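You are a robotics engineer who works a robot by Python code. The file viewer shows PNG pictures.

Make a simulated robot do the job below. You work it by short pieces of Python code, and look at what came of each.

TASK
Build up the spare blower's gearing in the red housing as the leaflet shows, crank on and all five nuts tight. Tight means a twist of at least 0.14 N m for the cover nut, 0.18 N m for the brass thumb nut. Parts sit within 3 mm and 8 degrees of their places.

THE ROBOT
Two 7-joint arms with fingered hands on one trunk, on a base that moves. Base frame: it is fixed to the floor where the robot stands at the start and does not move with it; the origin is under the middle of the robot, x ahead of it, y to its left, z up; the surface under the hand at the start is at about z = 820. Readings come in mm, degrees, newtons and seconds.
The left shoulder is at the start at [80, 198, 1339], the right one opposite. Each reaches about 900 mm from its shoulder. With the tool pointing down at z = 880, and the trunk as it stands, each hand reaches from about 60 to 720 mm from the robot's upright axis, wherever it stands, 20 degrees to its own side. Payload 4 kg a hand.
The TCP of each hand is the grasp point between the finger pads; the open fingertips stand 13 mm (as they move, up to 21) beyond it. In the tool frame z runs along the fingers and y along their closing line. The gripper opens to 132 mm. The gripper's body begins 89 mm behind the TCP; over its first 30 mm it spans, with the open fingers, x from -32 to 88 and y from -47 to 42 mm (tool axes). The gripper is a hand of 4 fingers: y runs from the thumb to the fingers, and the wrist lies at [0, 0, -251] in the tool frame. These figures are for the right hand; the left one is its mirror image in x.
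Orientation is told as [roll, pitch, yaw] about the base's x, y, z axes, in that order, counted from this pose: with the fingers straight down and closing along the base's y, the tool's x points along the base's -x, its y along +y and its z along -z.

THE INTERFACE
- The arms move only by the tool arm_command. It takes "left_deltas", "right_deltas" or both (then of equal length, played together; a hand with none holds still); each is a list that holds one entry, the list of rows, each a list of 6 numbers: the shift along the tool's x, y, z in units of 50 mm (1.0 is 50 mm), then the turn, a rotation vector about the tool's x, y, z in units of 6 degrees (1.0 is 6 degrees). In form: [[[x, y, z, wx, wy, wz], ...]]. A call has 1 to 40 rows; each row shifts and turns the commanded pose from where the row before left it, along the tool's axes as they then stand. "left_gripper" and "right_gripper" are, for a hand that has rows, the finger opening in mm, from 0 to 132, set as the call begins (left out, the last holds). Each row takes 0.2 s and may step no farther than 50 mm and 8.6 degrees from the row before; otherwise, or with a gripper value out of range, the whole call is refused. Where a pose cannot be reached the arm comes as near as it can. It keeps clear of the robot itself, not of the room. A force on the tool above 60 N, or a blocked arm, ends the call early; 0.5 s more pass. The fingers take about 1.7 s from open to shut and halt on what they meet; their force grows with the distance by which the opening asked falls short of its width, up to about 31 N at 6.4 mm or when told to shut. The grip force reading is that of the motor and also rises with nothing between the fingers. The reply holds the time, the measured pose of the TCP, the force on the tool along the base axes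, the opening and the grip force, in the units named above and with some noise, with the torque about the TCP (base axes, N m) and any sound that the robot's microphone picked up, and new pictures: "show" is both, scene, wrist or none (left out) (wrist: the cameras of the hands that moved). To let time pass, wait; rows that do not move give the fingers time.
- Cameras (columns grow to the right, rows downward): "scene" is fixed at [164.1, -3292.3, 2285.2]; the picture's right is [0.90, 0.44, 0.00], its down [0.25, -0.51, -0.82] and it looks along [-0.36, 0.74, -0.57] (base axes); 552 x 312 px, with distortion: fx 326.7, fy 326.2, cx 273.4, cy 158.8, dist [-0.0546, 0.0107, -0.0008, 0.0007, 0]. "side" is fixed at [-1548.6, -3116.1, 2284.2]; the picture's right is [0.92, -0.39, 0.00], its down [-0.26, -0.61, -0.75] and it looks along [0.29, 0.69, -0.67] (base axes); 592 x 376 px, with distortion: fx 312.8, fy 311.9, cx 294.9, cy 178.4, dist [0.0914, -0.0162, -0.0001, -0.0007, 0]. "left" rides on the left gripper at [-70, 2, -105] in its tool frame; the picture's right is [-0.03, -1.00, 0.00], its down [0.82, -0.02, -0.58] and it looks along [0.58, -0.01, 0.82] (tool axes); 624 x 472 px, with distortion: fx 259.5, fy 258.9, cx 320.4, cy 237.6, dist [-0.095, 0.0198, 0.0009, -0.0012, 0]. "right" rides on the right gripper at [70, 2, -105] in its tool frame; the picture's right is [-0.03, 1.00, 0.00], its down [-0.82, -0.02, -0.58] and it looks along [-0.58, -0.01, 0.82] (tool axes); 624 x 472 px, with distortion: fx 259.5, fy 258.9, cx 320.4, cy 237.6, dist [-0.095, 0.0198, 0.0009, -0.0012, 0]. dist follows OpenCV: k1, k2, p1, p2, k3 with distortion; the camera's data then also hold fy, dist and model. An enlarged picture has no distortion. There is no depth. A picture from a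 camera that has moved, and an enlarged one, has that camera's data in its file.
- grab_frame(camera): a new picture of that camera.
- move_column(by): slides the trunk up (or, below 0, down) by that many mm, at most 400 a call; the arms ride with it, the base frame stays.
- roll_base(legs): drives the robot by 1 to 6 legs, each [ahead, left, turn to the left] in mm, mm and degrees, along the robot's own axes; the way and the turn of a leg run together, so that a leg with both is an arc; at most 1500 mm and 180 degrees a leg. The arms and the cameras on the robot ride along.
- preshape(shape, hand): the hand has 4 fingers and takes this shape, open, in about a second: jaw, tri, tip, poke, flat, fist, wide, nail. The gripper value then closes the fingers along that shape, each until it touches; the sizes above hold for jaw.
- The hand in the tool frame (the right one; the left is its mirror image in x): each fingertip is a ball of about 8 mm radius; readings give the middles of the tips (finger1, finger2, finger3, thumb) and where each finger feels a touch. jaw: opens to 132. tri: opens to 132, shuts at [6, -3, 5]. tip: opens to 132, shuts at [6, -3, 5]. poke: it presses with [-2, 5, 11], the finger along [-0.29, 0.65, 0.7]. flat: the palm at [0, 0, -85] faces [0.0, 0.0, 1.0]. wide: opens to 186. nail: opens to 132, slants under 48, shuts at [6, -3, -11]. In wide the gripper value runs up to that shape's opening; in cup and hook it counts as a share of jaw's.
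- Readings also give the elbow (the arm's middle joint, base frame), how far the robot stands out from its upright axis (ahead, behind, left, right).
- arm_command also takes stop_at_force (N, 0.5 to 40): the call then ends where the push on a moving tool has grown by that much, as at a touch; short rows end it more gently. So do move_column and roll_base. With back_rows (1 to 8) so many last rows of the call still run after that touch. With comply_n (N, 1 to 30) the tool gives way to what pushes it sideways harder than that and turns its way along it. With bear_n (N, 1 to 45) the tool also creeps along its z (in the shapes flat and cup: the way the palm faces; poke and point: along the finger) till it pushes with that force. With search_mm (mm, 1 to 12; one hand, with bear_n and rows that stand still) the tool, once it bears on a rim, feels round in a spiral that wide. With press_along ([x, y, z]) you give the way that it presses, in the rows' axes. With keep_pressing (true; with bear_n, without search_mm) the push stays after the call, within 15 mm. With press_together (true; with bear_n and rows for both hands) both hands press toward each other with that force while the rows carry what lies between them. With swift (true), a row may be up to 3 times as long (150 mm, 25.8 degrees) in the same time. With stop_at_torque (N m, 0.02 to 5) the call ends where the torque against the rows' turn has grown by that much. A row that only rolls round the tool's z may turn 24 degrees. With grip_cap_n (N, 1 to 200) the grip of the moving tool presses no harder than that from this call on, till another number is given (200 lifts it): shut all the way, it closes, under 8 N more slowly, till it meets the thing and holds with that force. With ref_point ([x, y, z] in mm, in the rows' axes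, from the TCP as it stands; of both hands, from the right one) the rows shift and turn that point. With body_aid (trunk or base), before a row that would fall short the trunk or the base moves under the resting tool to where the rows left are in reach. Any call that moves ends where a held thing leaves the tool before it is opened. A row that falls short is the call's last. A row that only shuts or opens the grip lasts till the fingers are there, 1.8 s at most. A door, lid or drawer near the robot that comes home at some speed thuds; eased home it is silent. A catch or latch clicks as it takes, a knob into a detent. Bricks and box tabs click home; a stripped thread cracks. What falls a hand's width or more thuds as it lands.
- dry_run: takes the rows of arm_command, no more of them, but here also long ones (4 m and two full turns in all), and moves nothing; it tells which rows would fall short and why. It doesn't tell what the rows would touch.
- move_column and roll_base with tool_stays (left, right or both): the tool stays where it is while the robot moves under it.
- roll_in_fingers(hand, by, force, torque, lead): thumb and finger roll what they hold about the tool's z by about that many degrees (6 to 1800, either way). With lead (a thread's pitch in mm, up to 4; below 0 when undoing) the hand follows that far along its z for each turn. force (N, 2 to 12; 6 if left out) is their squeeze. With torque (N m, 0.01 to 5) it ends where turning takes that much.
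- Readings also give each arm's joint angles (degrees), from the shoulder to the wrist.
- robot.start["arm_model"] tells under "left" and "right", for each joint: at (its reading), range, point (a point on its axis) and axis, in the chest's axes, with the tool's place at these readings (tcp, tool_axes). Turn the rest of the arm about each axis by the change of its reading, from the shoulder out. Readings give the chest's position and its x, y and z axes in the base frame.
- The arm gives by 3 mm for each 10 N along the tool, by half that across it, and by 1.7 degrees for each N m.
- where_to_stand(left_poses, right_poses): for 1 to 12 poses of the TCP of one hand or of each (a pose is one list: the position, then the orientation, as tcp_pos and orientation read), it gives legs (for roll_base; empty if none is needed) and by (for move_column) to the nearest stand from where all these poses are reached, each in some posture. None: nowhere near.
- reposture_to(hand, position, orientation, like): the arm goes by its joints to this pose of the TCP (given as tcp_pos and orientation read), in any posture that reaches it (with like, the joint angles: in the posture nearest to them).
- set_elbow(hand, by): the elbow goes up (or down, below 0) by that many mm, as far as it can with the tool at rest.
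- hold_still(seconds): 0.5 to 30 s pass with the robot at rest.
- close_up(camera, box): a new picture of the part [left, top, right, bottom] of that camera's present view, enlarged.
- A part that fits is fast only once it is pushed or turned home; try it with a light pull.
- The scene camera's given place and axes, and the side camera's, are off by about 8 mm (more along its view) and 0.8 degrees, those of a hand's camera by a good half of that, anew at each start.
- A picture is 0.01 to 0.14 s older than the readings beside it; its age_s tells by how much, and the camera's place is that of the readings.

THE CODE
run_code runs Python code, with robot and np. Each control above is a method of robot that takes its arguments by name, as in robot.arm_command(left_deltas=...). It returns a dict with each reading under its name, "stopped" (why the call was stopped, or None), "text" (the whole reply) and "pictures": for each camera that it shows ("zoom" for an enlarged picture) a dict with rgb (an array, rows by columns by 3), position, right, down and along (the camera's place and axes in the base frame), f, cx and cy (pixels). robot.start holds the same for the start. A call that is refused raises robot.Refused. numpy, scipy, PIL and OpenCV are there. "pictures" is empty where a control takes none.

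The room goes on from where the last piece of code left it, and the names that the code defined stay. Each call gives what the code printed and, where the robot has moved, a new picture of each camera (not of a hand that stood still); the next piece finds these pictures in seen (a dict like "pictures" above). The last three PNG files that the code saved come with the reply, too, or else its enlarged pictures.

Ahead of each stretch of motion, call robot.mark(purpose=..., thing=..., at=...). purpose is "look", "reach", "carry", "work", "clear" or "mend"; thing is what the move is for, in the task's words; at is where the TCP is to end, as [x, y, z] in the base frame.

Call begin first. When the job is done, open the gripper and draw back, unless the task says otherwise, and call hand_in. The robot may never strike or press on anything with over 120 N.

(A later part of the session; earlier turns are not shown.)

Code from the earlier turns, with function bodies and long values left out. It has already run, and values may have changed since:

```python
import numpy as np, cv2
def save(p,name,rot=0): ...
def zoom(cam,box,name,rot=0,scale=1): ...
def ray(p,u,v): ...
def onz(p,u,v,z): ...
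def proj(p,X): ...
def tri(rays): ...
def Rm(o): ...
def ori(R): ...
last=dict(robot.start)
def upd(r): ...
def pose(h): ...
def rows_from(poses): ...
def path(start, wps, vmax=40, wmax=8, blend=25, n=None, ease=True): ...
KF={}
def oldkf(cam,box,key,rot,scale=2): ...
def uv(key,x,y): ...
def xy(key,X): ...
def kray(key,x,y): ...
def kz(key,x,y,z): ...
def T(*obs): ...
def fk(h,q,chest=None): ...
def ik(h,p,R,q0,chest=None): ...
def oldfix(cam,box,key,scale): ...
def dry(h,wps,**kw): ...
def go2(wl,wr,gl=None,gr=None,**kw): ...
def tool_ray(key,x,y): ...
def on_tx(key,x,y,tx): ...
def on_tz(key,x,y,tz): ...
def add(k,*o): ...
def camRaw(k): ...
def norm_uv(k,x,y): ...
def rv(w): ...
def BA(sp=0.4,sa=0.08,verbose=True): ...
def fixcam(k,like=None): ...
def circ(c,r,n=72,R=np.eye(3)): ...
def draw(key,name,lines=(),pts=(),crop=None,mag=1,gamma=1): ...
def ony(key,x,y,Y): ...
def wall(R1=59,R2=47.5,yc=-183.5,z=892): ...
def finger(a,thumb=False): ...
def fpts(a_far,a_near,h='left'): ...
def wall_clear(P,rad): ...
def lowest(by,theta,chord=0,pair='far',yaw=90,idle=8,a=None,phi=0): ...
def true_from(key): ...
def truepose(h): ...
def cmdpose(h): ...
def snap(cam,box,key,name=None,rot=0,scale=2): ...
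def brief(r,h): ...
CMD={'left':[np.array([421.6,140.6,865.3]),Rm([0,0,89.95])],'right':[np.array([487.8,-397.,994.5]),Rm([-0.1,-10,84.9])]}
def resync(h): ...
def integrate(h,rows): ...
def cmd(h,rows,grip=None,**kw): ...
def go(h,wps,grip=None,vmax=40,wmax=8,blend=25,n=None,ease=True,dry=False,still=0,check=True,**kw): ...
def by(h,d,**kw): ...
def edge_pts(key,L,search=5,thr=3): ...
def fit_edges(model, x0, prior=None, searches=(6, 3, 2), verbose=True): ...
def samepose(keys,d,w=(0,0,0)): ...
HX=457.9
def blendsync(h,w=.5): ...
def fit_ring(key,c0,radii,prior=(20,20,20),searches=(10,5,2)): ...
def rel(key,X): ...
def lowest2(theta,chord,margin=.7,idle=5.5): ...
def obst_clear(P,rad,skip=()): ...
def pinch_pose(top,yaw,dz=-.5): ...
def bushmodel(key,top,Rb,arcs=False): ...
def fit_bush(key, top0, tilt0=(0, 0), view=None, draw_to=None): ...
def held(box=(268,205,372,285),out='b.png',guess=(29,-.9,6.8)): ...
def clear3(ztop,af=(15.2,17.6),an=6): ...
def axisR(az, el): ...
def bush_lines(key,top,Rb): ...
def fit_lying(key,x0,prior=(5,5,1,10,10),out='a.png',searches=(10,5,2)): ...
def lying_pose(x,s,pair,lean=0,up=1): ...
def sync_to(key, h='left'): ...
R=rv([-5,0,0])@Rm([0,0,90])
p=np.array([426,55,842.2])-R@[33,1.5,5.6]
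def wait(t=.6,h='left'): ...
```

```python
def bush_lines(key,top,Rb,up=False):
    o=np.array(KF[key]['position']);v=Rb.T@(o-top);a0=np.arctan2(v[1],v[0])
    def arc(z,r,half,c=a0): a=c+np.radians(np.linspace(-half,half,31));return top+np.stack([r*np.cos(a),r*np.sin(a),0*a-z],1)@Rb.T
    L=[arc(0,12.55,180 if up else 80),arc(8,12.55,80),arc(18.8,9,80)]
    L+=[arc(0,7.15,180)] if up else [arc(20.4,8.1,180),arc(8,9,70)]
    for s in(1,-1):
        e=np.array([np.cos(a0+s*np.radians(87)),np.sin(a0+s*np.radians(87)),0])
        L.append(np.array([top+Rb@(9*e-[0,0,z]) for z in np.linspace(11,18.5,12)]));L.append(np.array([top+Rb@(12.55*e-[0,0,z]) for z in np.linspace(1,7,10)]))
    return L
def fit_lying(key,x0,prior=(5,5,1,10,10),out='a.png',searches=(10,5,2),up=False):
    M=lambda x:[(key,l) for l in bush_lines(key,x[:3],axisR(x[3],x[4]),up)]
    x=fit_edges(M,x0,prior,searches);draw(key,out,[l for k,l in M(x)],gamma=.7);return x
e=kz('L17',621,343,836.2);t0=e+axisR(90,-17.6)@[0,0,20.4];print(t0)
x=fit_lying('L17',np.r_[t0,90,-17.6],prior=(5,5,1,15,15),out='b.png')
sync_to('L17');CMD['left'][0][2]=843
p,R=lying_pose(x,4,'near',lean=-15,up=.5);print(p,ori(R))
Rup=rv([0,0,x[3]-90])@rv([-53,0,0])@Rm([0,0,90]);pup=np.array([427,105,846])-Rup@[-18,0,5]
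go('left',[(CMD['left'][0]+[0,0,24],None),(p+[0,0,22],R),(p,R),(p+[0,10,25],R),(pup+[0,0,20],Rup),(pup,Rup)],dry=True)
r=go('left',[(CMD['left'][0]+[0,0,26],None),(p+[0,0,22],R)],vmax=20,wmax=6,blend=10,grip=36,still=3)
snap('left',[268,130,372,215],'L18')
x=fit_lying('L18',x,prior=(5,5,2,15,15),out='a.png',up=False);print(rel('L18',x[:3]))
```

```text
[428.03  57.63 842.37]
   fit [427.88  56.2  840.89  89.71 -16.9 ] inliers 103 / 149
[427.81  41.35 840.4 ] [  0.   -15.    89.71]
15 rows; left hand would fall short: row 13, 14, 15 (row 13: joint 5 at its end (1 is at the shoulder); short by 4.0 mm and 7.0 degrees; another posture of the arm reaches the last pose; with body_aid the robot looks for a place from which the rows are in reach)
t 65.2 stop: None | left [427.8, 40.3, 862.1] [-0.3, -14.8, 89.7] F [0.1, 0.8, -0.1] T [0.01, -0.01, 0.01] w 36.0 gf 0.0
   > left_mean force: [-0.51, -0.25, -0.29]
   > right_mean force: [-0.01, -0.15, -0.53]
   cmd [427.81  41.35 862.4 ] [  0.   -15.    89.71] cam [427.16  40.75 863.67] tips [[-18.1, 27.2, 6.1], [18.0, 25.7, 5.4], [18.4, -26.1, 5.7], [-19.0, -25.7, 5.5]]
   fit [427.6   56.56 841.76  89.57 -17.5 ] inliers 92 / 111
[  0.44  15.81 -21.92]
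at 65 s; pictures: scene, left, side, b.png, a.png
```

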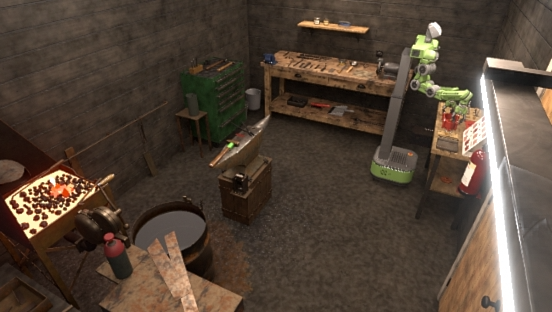

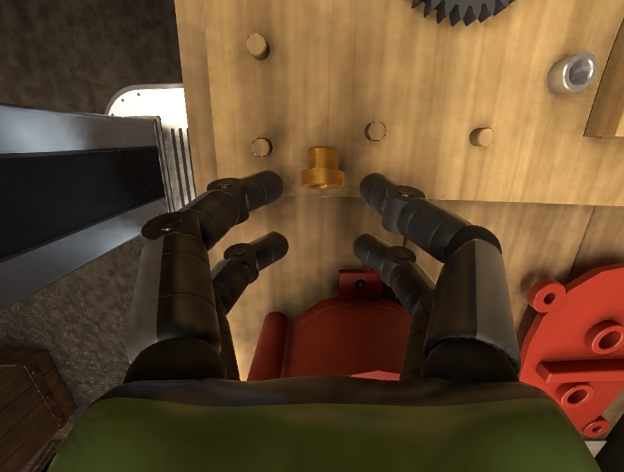

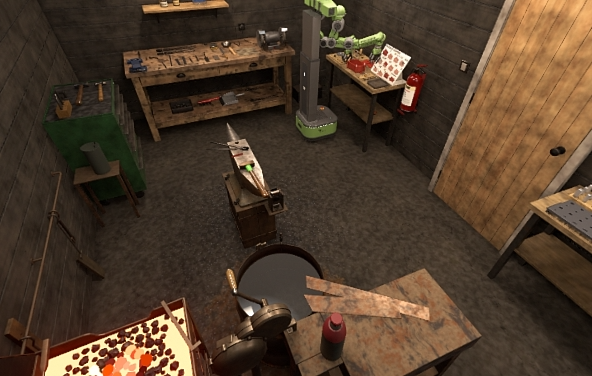

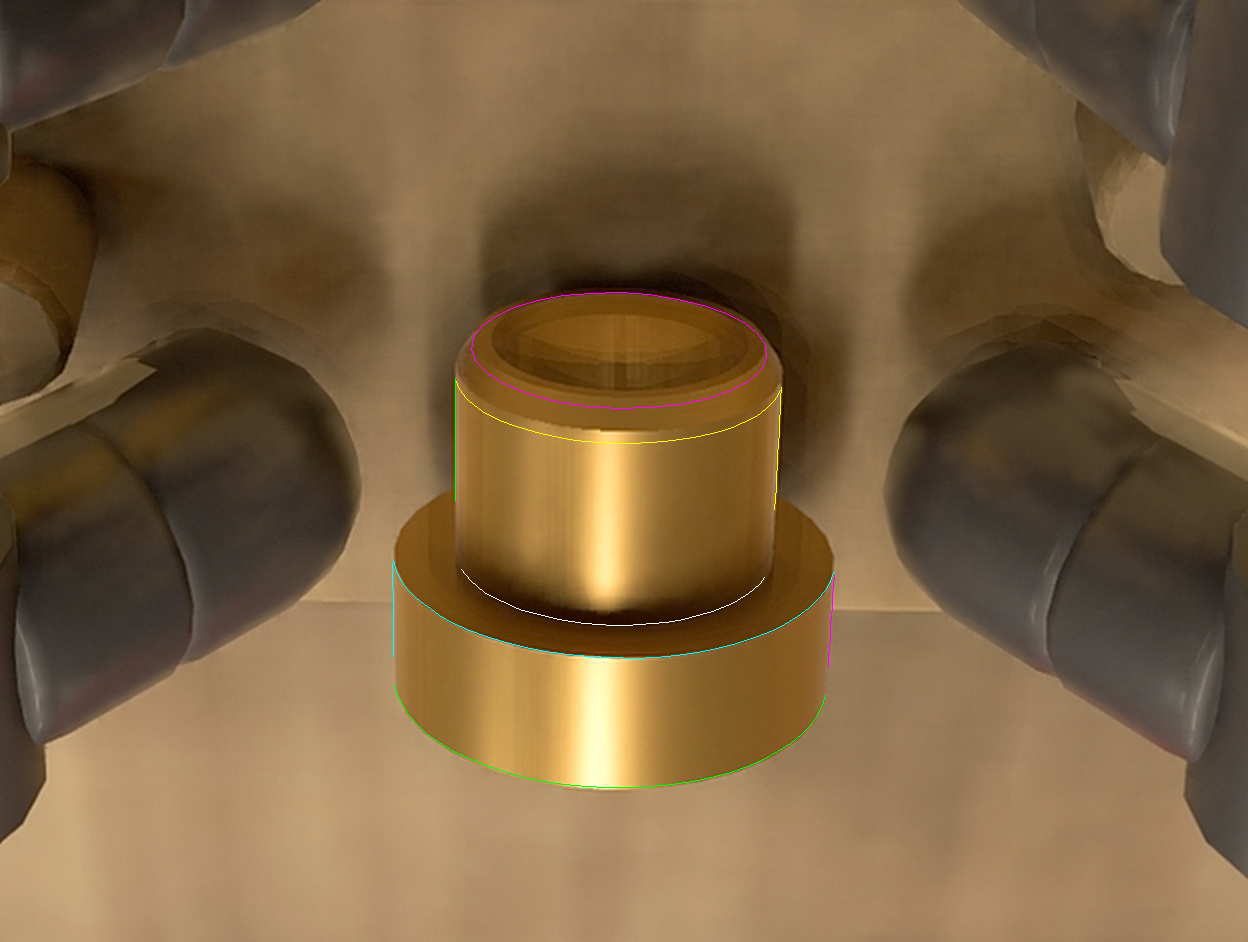

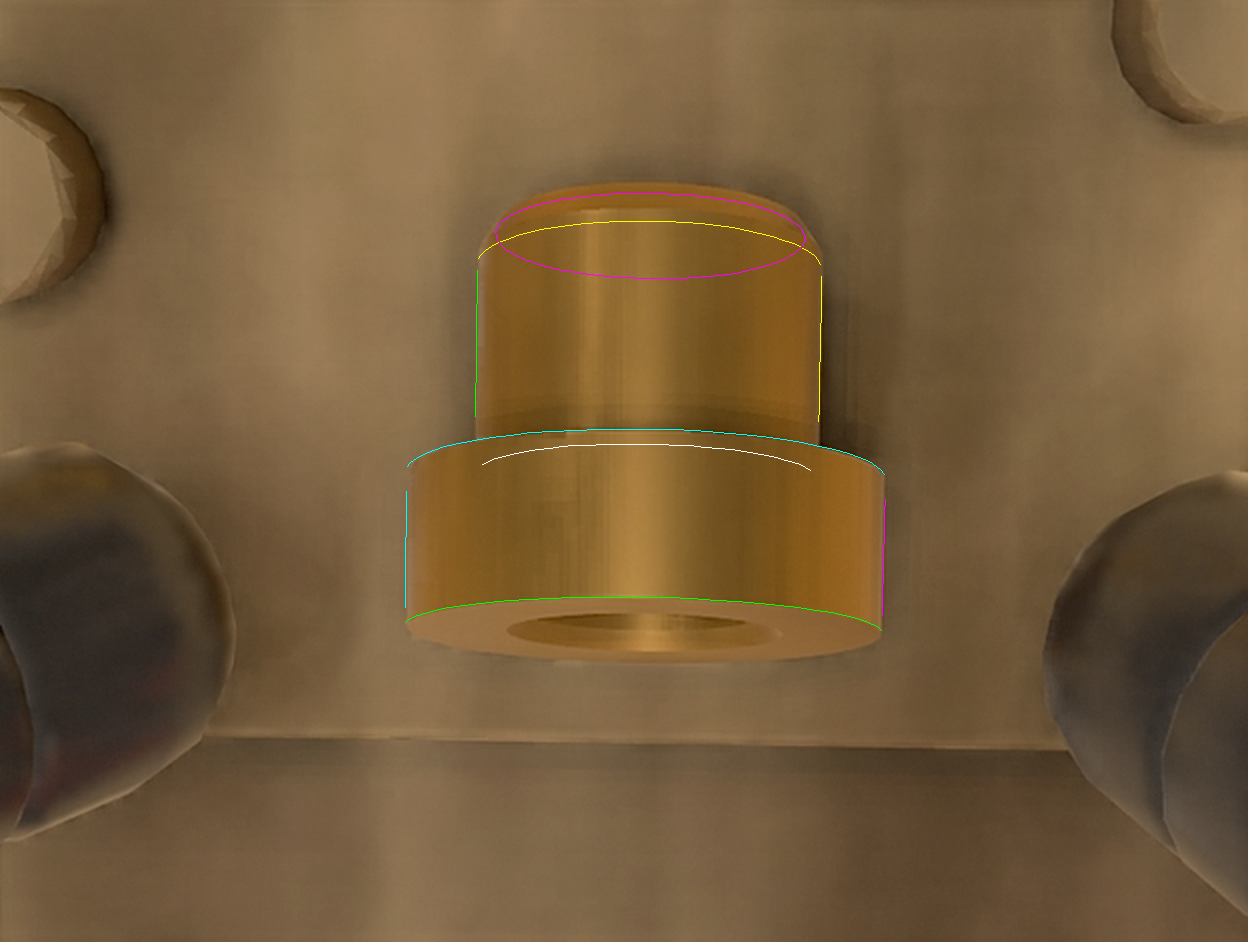

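```python
sync_to('L18');CMD['left'][0][2]=863.
xb=np.r_[CMD['left'][0]+rel('L18',x[:3]),x[3:]]
p,R=lying_pose(xb,4,'near',lean=-15,up=.3);print(p)
def erect(xy_,yaw,lean,z=846):
    Rup=rv([0,0,yaw-90])@rv([-lean,0,0])@Rm([0,0,90]);return np.array([*xy_,z])-Rup@[-18,0,5],Rup
for xy_,yaw,lean in [((427,105),90,40),((427,105),90,46),((427,105),110,46),((427,105),125,50),((490,70),120,50),((490,70),140,52),((490,70),160,52),((490,115),150,52),((490,115),180,52),((427,105),70,50)]:
    pup,Rup=erect(xy_,yaw,lean);print(xy_,yaw,lean,end=' ')
    go('left',[(p,R),(p+[0,10,25],R),(pup+[0,0,20],Rup),(pup,Rup)],dry=True)
print(last['left_joint angles'])
```

```text
[427.49  41.69 840.35]
(427, 105) 90 40 11 rows; left hand would fall short: row 11 (row 11: joint 5 at its end (1 is at the shoulder); short by 10.0 mm and 0.0 degrees; another posture of the arm reaches the last pose; with body_aid the robot looks for a place from which the rows are in reach)
(427, 105) 90 46 11 rows; left hand would fall short: row 10, 11 (row 10: joint 5 at its end (1 is at the shoulder); short by 6.0 mm and 5.0 degrees; another posture of the arm reaches the last pose; with body_aid the robot looks for a place from which the rows are in reach)
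(427, 105) 110 46 12 rows; left hand would fall short: row 9, 10, 11, 12 (row 9: joint 5 at its end (1 is at the shoulder); short by 4.0 mm and 6.0 degrees; another posture of the arm reaches the last pose; with body_aid the robot looks for a place from which the rows are in reach)
(427, 105) 125 50 13 rows; left hand would fall short: row 9, 10, 11, 12, 13 (row 9: joint 5 at its end (1 is at the shoulder); short by 4.0 mm and 5.0 degrees; the last pose is in reach with the trunk moved by 50.0 mm; with body_aid the robot looks for a place from which the rows are in reach)
(490, 70) 120 50 13 rows; left hand would fall short: row 9, 10, 11, 12, 13 (row 9: joint 5 at its end (1 is at the shoulder); short by 3.0 mm and 3.0 degrees; another posture of the arm reaches the last pose; with body_aid the robot looks for a place from which the rows are in reach)
(490, 70) 140 52 14 rows; left hand would fall short: row 10, 11, 12, 13 (row 10: joint 5 at its end (1 is at the shoulder); short by 6.0 mm and 7.0 degrees; another posture of the arm reaches the last pose; with body_aid the robot looks for a place from which the rows are in reach)
(490, 70) 160 52 15 rows; left hand would fall short: row 13 (row 13: joint 5 at its end (1 is at the shoulder); short by 5.0 mm and 6.0 degrees; another posture of the arm reaches the last pose; with body_aid the robot looks for a place from which the rows are in reach)
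(490, 115) 150 52 15 rows; left hand would fall short: row 11, 12, 13, 14, 15 (row 11: joint 5 at its end (1 is at the shoulder); short by 8.0 mm and 8.0 degrees; another posture of the arm reaches the last pose; with body_aid the robot looks for a place from which the rows are in reach)
(490, 115) 180 52 17 rows; every row is in reach
(427, 105) 70 50 12 rows; every row is in reach
[-37.3, -21.3, 54.0, 73.0, 104.4, 150.8, -29.9]
at 65 s; pictures: scene, side
```

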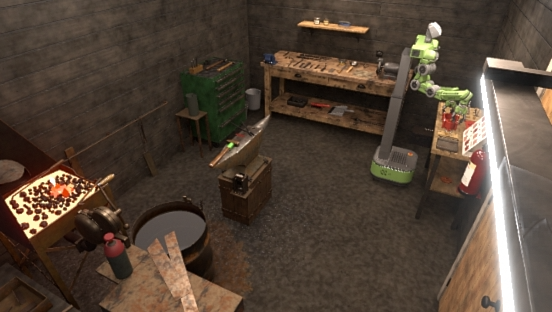

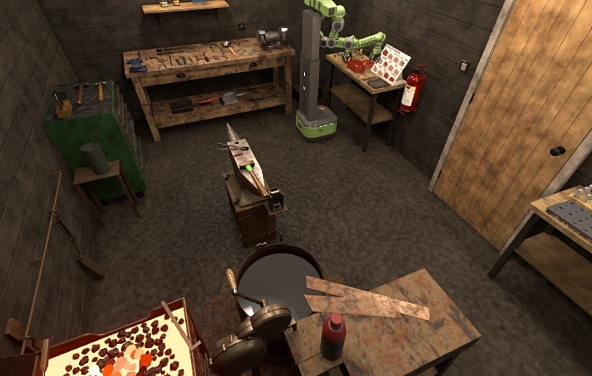

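```python
pup,Rup=erect((418,103),73,45,z=847)
d=go('left',[(p,R),(p+[0,10,25],R),(pup+[0,0,20],Rup),(pup+[0,0,-4],Rup)],dry=True)
assert 'every row' in d['text']
r=go('left',[(p,R)],vmax=10,stop_at_force=6)
r=cmd('left',[[0.]*6],grip=0,grip_cap_n=12,)
r=wait(.5)
snap('left',[268,150,372,235],'L19','a.png')
```

```text
12 rows; every row is in reach
t 66.8 stop: None | left [427.9, 40.9, 840.4] [-0.2, -14.8, 89.8] F [0.5, 0.2, 0.2] T [-0.04, -0.03, 0.03] w 36.0 gf 0.0
   > left_touch: [-, -, [22.9, -25.9, 14.6], -]
   cmd [427.49  41.69 840.35] [  0.   -15.    89.57] cam [427.02  42.31 840.28] tips [[-18.1, 27.2, 6.1], [18.0, 25.7, 5.4], [18.2, -26.2, 5.2], [-19.0, -25.7, 5.5]]
t 67.8 stop: None | left [428.0, 40.9, 840.5] [-0.2, -14.8, 89.8] F [0.7, 0.5, 0.5] T [-0.04, -0.05, 0.04] w 17.6 gf 0.0
   > left_mean force: [0.13, 0.05, 0.59]
   > left_touch: [[-17.4, 11.8, 5.0], -, [23.4, -8.7, 14.8], [-17.2, -12.6, 5.0]]
   > right_mean force: [-0.08, 0.16, -0.15]
   cmd [427.49  41.69 840.35] [  0.   -15.    89.57] cam [427.18  42.36 840.4 ] tips [[-18.0, 18.3, 4.3], [17.9, 12.5, 5.0], [18.3, -11.1, 5.9], [-18.5, -18.8, 4.9]]
t 68.4 stop: None | left [428.1, 40.8, 840.9] [-0.3, -14.8, 89.8] F [0.4, -0.6, 2.1] T [-0.03, -0.01, 0.03] w 13.1 gf 8.8
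   > left_mean force: [0.47, -0.24, 1.36]
   > left_touch: [[-17.2, 12.0, 4.8], -, [21.7, -1.7, 10.9], [-17.6, -12.5, 5.0]]
   > right_mean force: [0.04, -0.21, -0.17]
   tips [[-18.0, 18.3, 4.3], [18.5, 7.8, 5.8], [18.5, -6.1, 6.0], [-18.5, -18.8, 4.9]]
at 68 s; pictures: scene, left, side, a.png
```

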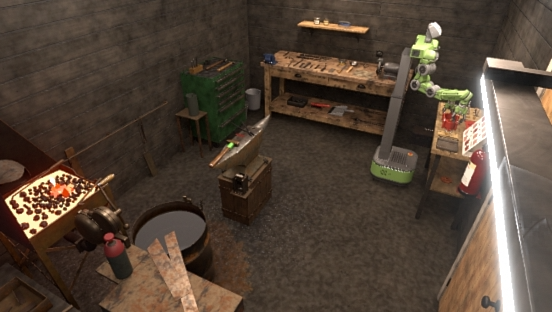

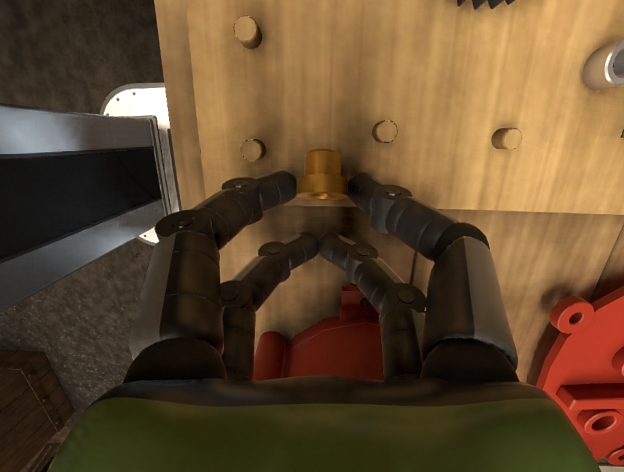

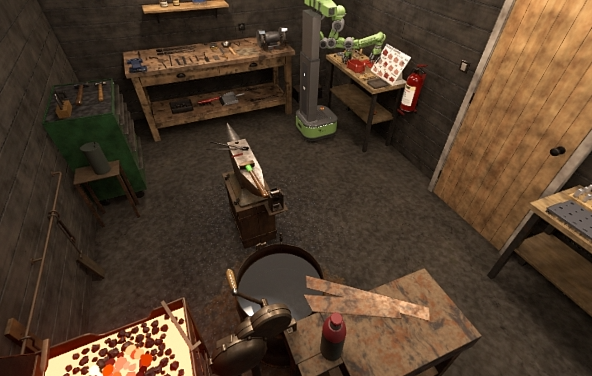

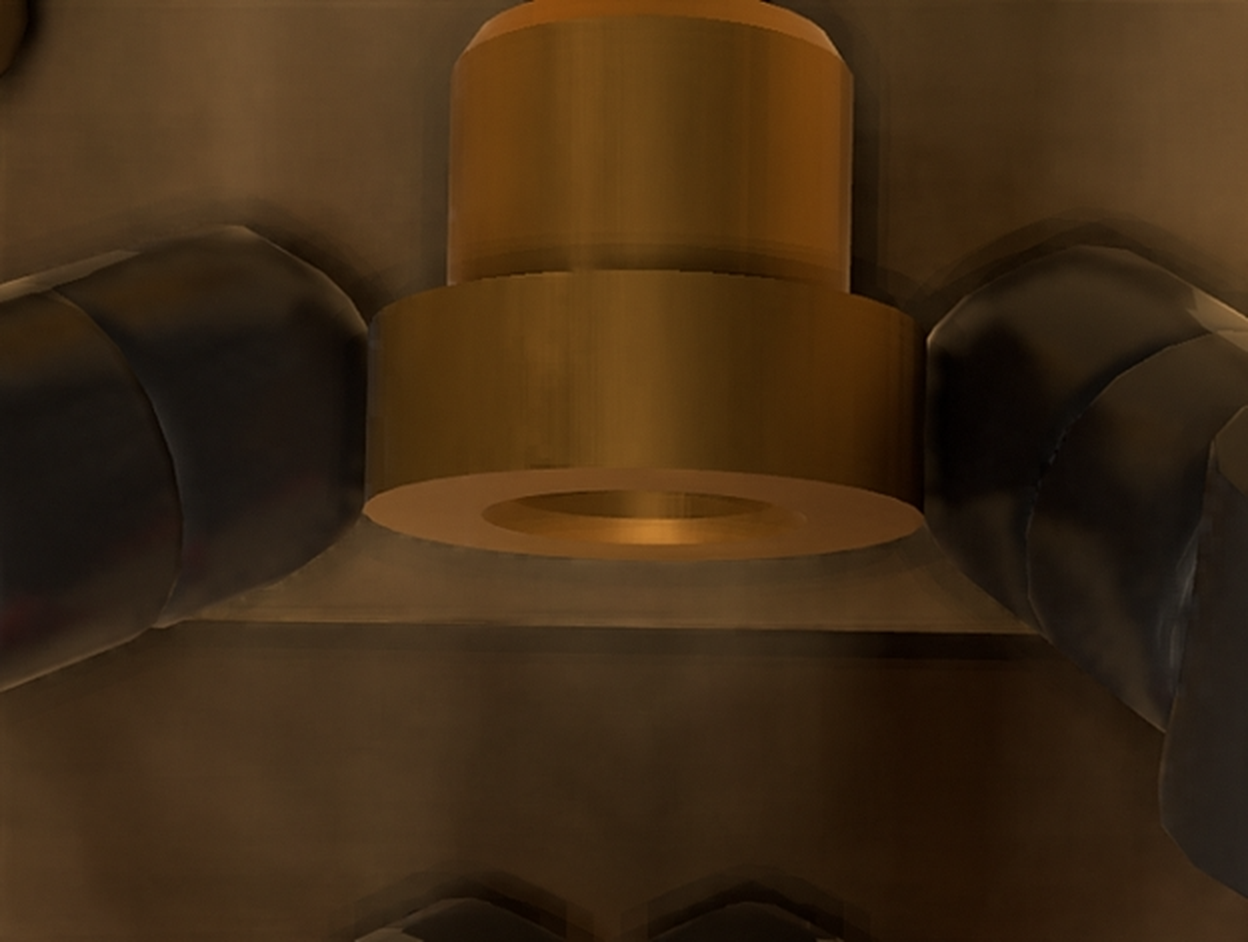

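```python
r=go('left',[(p+[0,8,24],R),(pup+[0,0,20],Rup),(pup+[0,0,7],Rup)],vmax=20,wmax=6,blend=8,still=2)
snap('left',[268,130,372,225],'L19','a.png')
snap('right',[330,330,400,390],'b2','c.png',180)
```

```text
t 71.7 stop: None | left [416.1, 94.5, 869.4] [0.2, 45.2, 73.5] F [0.8, 0.4, -0.2] T [0.01, 0.01, 0.0] w 13.8 gf 5.7
   > left_mean force: [0.29, 0.24, -1.11]
   > left_touch: [[-18.8, 12.4, 5.5], -, -, [-17.0, -12.9, 4.8]]
   > right_mean force: [0.11, -0.17, 0.43]
   cmd [415.31  94.21 870.26] [-0. 45. 73.] cam [415.91  94.11 869.4 ] tips [[-18.4, 18.6, 4.6], [18.7, 7.9, 4.9], [17.9, -4.1, 5.0], [-19.1, -18.1, 5.5]]
at 72 s; pictures: scene, left, side, a.png, c.png
```

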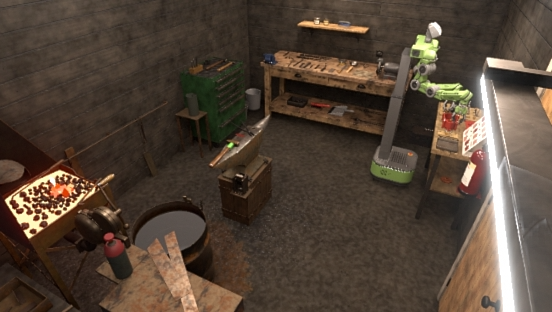

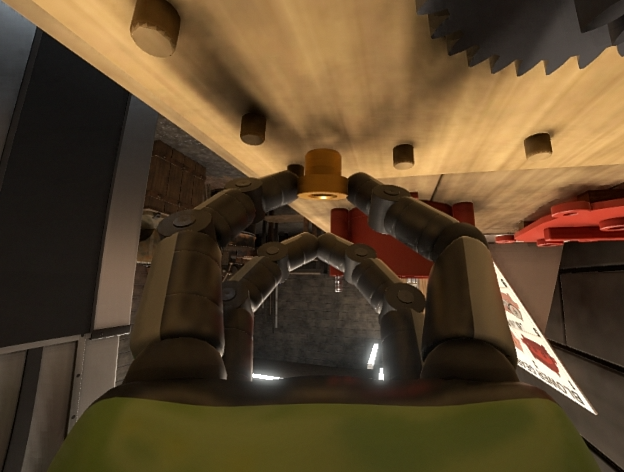

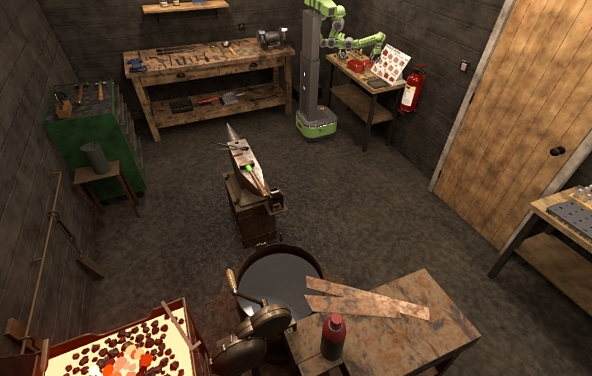

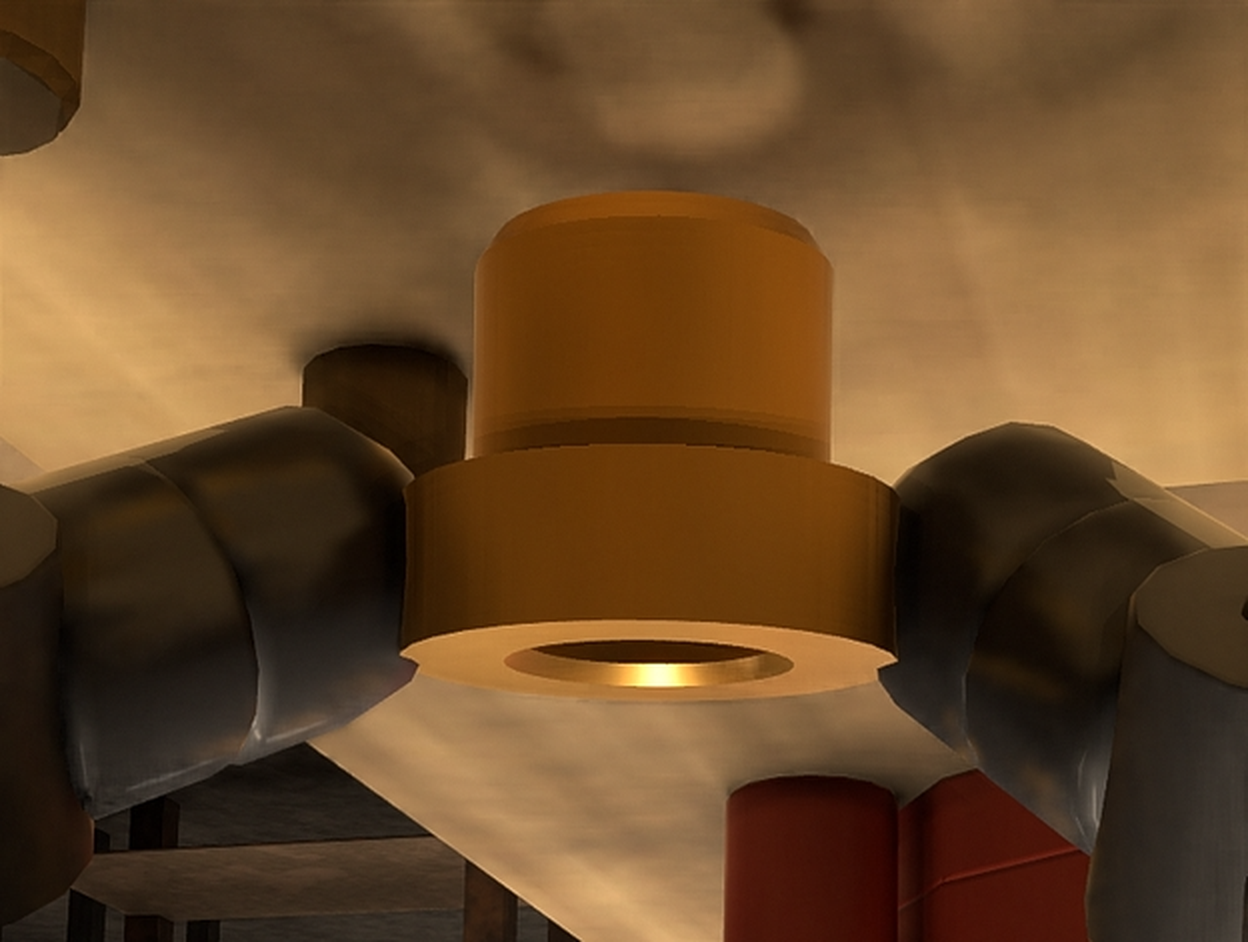

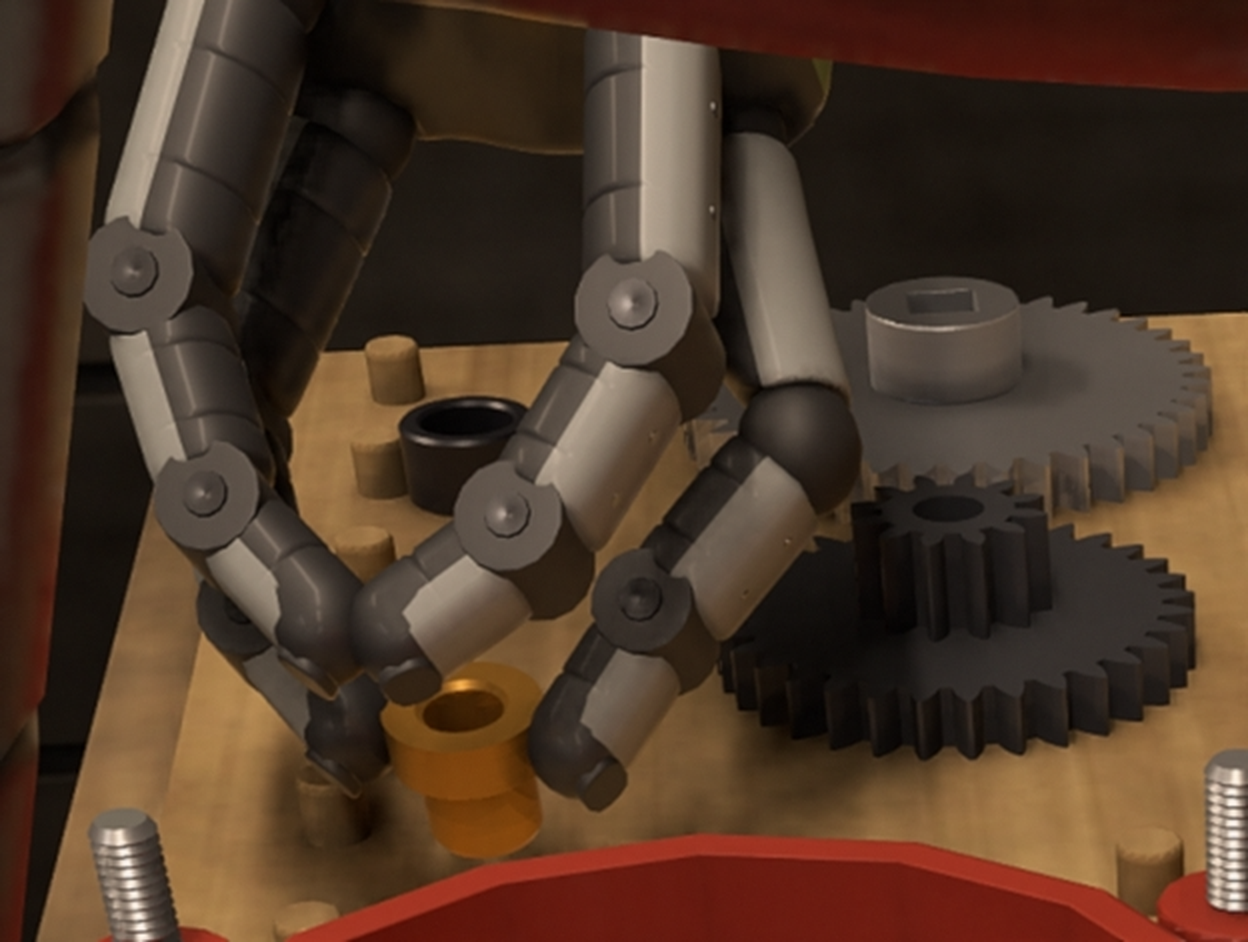

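```python
r=by('left',[0,0,-12],vmax=2.5,stop_at_force=3)
r=cmd('left',[[0.]*6]*2,grip=40)
r=wait(.5)
snap('left',[268,130,372,225],'L19','a.png')
snap('right',[330,330,400,390],'b2','c.png',180)
```

```text
t 73.7 stop: stopped in row 7 (left hand): the force on the tool changed by as much as was asked; the commanded pose now lies on the row's line, as far along as the tool got | left [415.8, 94.9, 860.1] [0.2, 45.1, 73.5] F [-0.2, -0.4, 0.4] T [-0.07, -0.03, 0.03] w 13.9 gf 7.6
   > left_touch: [[-18.0, 12.8, 4.7], -, -, [-18.1, -11.8, 5.6]]
   > stopped in row 7 (left hand): the force on the tool changed by as much as was asked; the commanded pose now lies on the row's line, as far along as the tool got
   resynced
   cmd [415.31  94.72 860.03] [ 0.2 45.1 73.5] cam [414.17  94.31 859.87] tips [[-18.4, 18.6, 4.6], [18.7, 7.9, 4.9], [17.9, -4.1, 5.0], [-17.9, -17.7, 5.7]]
t 75.2 stop: None | left [415.8, 94.9, 860.0] [0.2, 45.1, 73.5] F [0.7, -0.3, -0.3] T [0.01, 0.0, 0.03] w 40.8 gf 0.0
   > left_mean force: [0.02, 0.12, 0.21]
   > right_mean force: [0.07, -0.11, 0.03]
   cmd [415.31  94.72 860.03] [ 0.2 45.1 73.5] cam [414.15  94.21 859.79] tips [[-17.9, 28.2, 5.1], [17.8, 27.5, 5.4], [17.6, -27.8, 5.1], [-18.4, -28.0, 4.8]]
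t 75.7 stop: None | left [415.8, 94.9, 860.0] [0.2, 45.1, 73.5] F [-0.1, 0.0, -0.2] T [0.01, -0.01, -0.02] w 41.2 gf 0.0
   > left_mean force: [-0.24, 0.21, -0.44]
   > right_mean force: [0.1, -0.01, 0.1]
   tips [[-17.9, 28.2, 5.1], [17.8, 27.5, 5.4], [17.6, -27.8, 5.1], [-18.4, -28.0, 4.8]]
at 76 s; pictures: scene, left, side, a.png, c.png
```

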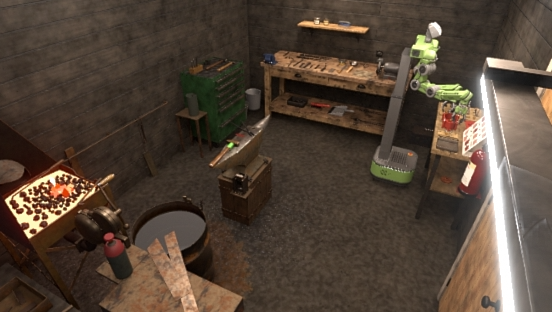

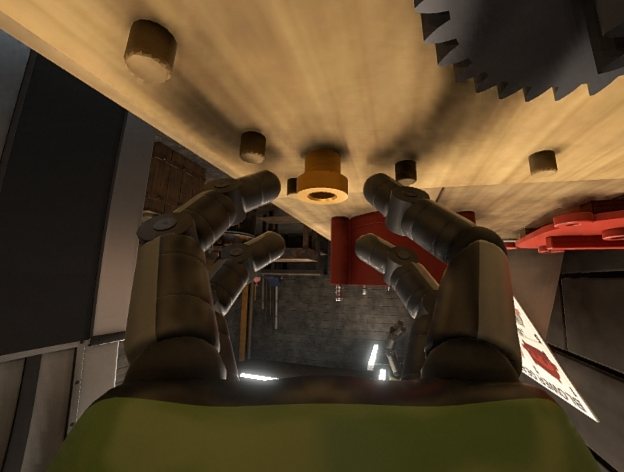

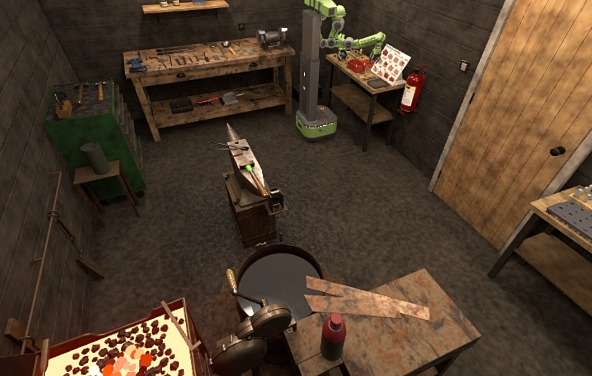

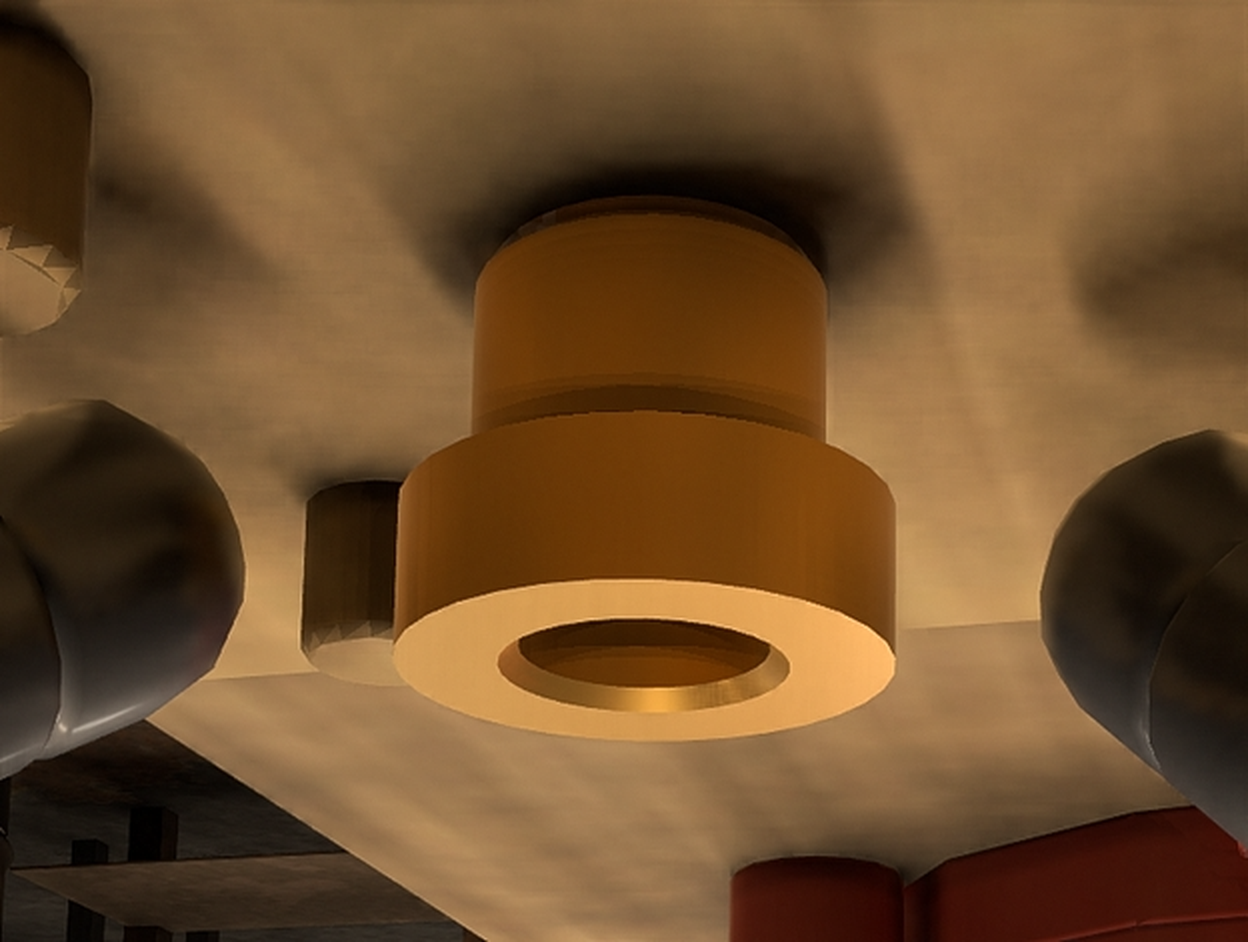

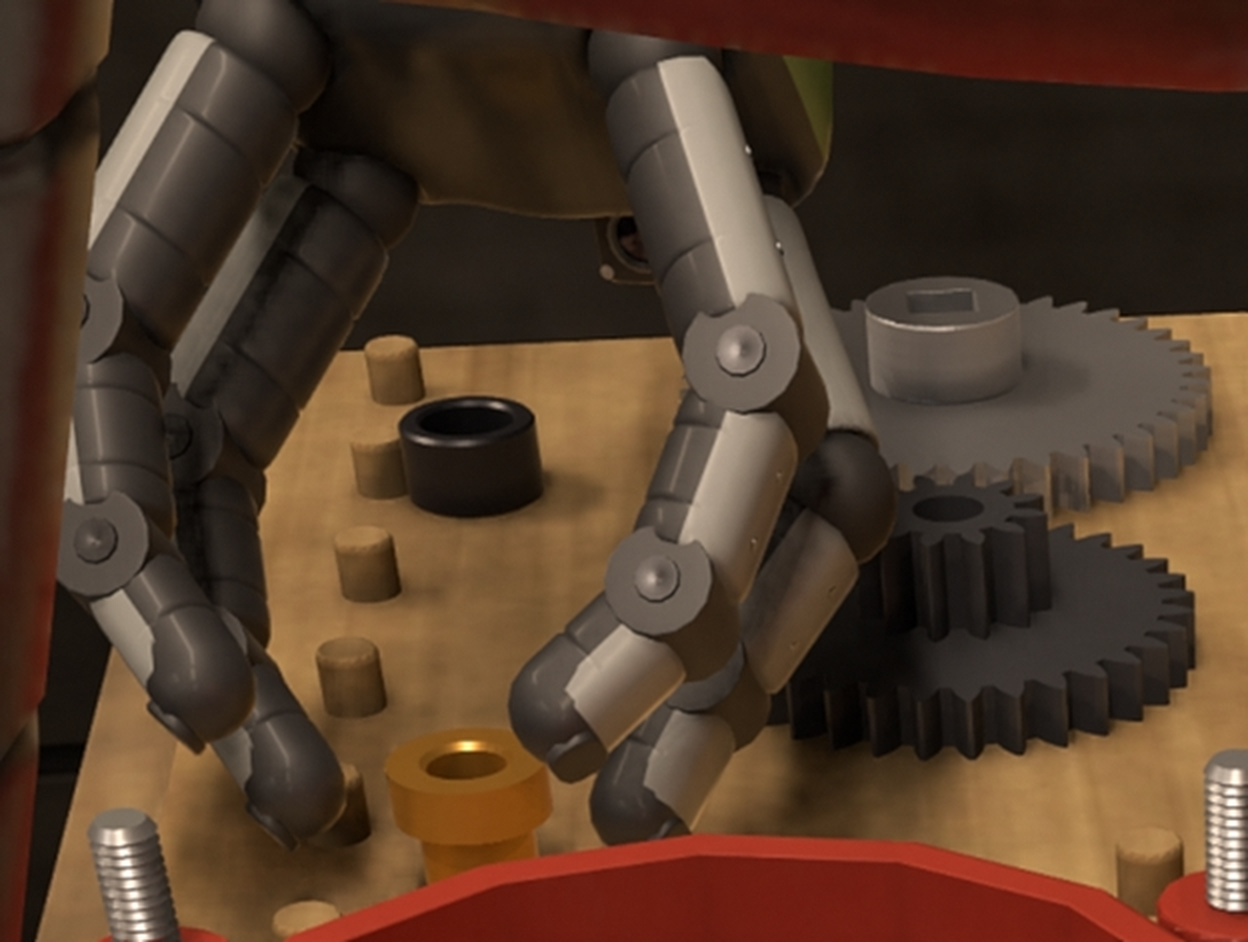

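```python
b=fit_ring('L19',kz('L19',644,665,848.6),(12.55,7.15),prior=(5,5,1));print(b)
TH=10;CH=4.5
p,R=pinch_pose(b,90,dz=-1.5)
robot.mark(purpose='reach',thing='third brass bush',at=list(p))
c,Rc=CMD['left']
r=go('left',[(c+[2,6,24],Rc),(p+[0,0,22],R)],vmax=20,wmax=7,blend=8,grip=36,still=4)
snap('left',[268,190,372,275],'L20')
x=fit_bush('L20',b,draw_to='a.png');print(rel('L20',x[:3]))
```

```text
fit [417.22 104.77 848.39] inliers 103 / 141
[417.22 104.77 848.39]
t 78.4 stop: None | left [417.3, 127.7, 871.4] [-0.3, 10.2, 89.7] F [0.4, -0.3, -0.5] T [-0.02, 0.0, 0.02] w 36.5 gf 0.1
   > left_mean force: [-0.31, 0.19, 0.15]
   > right_mean force: [-0.11, -0.05, -0.12]
   cmd [417.22 127.86 870.69] [ 0. 10. 90.] cam [416.62 127.71 871.97] tips [[-18.2, 26.0, 5.8], [17.6, 24.9, 4.6], [18.0, -25.3, 5.6], [-19.0, -26.1, 4.3]]
   fit [417.52 105.3  849.16   0.4   -0.44] inliers 132 / 200
[  0.9  -22.41 -22.81]
at 78 s; pictures: scene, left, side, a.png
```

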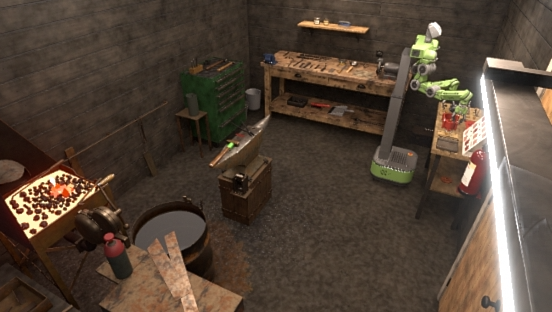

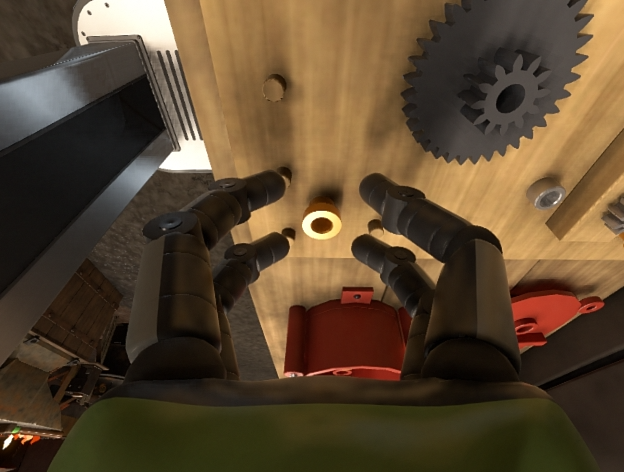

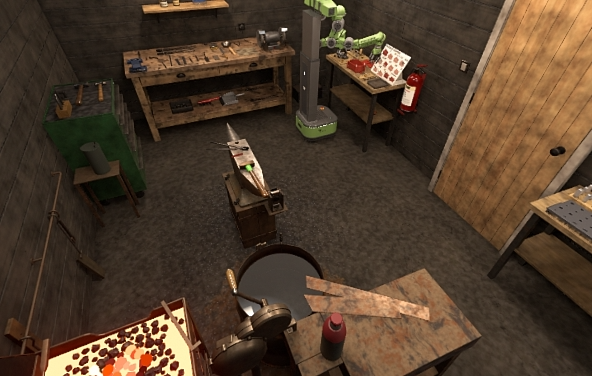

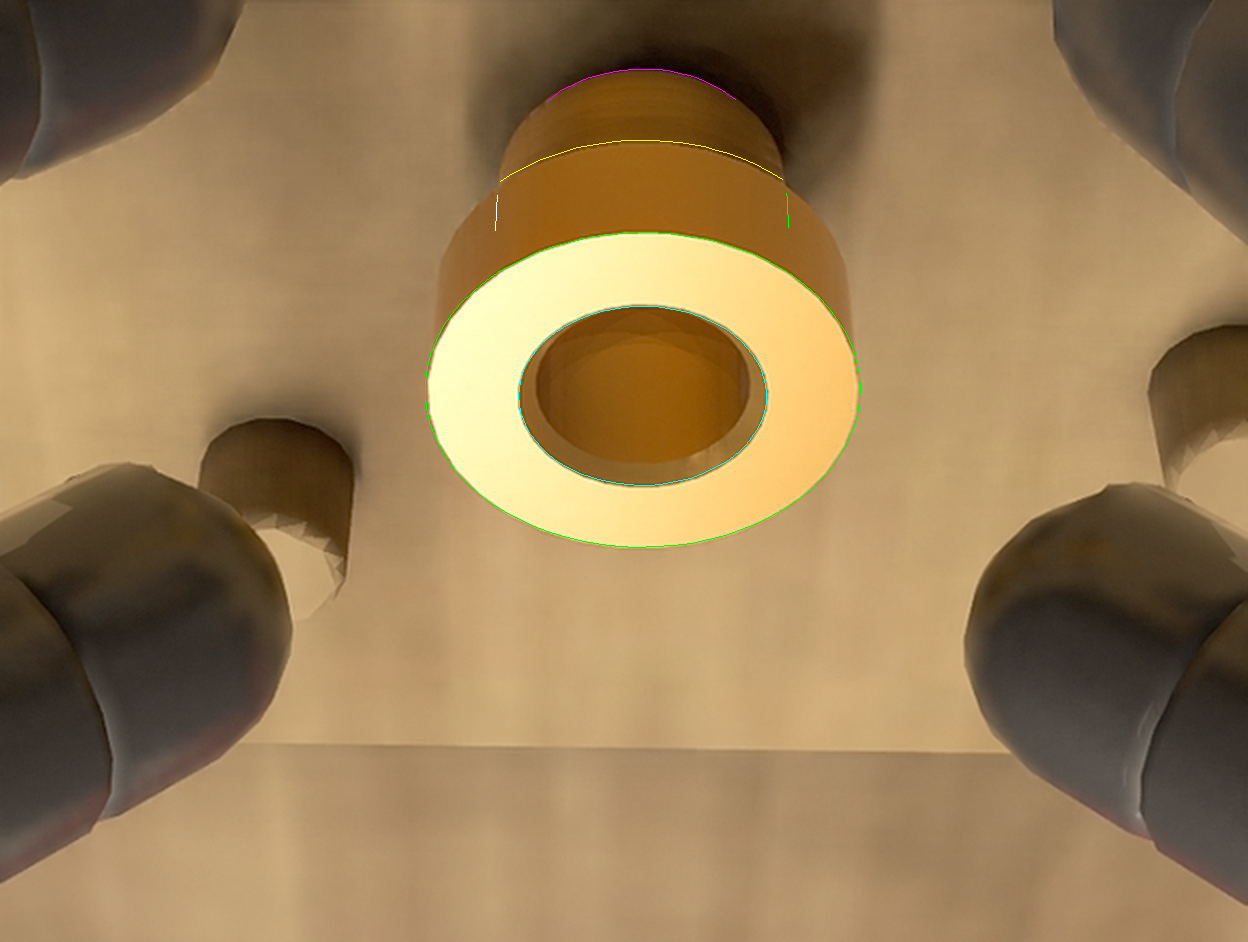

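```python
top=CMD['left'][0]+rel('L20',x[:3])
p,R=pinch_pose(top,90,dz=-1.5)
r=go('left',[(p,R)],vmax=10,still=2)
r=cmd('left',[[0.]*6]*2,grip=15,grip_cap_n=6)
r=wait(.5)
x=held(guess=R.T@(top-p),out='a.png')
robot.mark(purpose='carry',thing='third brass bush',at=[HX,-187,882])
r=by('left',[0,0,8],vmax=6,still=2)
x=held(guess=R.T@(top-p))
```

```text
t 79.7 stop: None | left [417.2, 127.9, 847.8] [-0.1, 10.2, 89.7] F [0.0, -0.4, 0.2] T [-0.01, -0.01, 0.04] w 36.5 gf 0.0
   > left_mean force: [0.6, 0.02, 0.21]
   > right_mean force: [-0.03, -0.14, 0.5]
   cmd [418.12 128.55 848.17] [ 0. 10. 90.] cam [418.83 129.36 846.72] tips [[-18.2, 26.0, 5.8], [17.6, 24.9, 4.6], [18.0, -25.3, 5.6], [-19.0, -26.1, 4.3]]
t 80.9 stop: None | left [417.2, 128.0, 847.7] [-0.1, 10.1, 89.7] F [0.6, -0.1, 0.4] T [-0.01, -0.03, -0.02] w 17.8 gf 5.5
   > left_mean force: [0.13, -0.55, 0.11]
   > left_touch: [-, [19.6, 12.3, 6.5], [19.2, -12.6, 5.3], -]
   > right_mean force: [-0.14, -0.14, -0.22]
   cmd [418.12 128.55 848.17] [ 0. 10. 90.] cam [418.86 129.43 846.66] tips [[-18.1, 10.3, 2.1], [18.4, 18.1, 4.8], [18.1, -18.1, 5.2], [-17.7, -11.5, 3.3]]
t 81.4 stop: None | left [417.3, 128.0, 847.8] [-0.1, 10.1, 89.7] F [0.0, -0.1, -0.1] T [0.04, -0.02, -0.04] w 17.8 gf 6.2
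   > left_mean force: [0.37, 0.07, -0.67]
   > left_touch: [-, [19.8, 12.3, 7.1], [18.9, -11.7, 4.8], -]
   > right_mean force: [-0.23, -0.01, -0.26]
   tips [[-18.1, 10.3, 2.1], [18.4, 18.1, 4.8], [18.1, -18.1, 5.2], [-17.7, -11.5, 3.3]]
   fit [418.72 104.1  844.55   2.02   0.25] inliers 47 / 71
in tool [24.57  0.11  6.56] tilt [2.02 0.25] world [418.72 104.1  844.55]
t 82.5 stop: None | left [418.2, 127.3, 856.1] [-0.1, 10.1, 89.7] F [0.3, 0.6, -0.5] T [-0.01, 0.01, -0.03] w 17.8 gf 6.0
   > left_mean force: [0.44, 0.01, -0.59]
   > left_touch: [-, [20.4, 11.7, 5.8], [18.9, -12.4, 5.2], -]
   > right_mean force: [0.27, -0.12, -0.35]
   cmd [418.12 128.55 856.17] [ 0. 10. 90.] cam [418.25 127.88 856.  ] tips [[-18.1, 10.3, 2.1], [18.4, 18.1, 4.8], [18.1, -18.1, 5.2], [-17.7, -11.5, 3.3]]
   fit [418.27 103.35 854.05  -2.26   0.57] inliers 59 / 74
in tool [23.82 -0.09  6.19] tilt [-2.26  0.57] world [418.27 103.35 854.05]
at 83 s; pictures: scene, left, side, a.png, b.png
```

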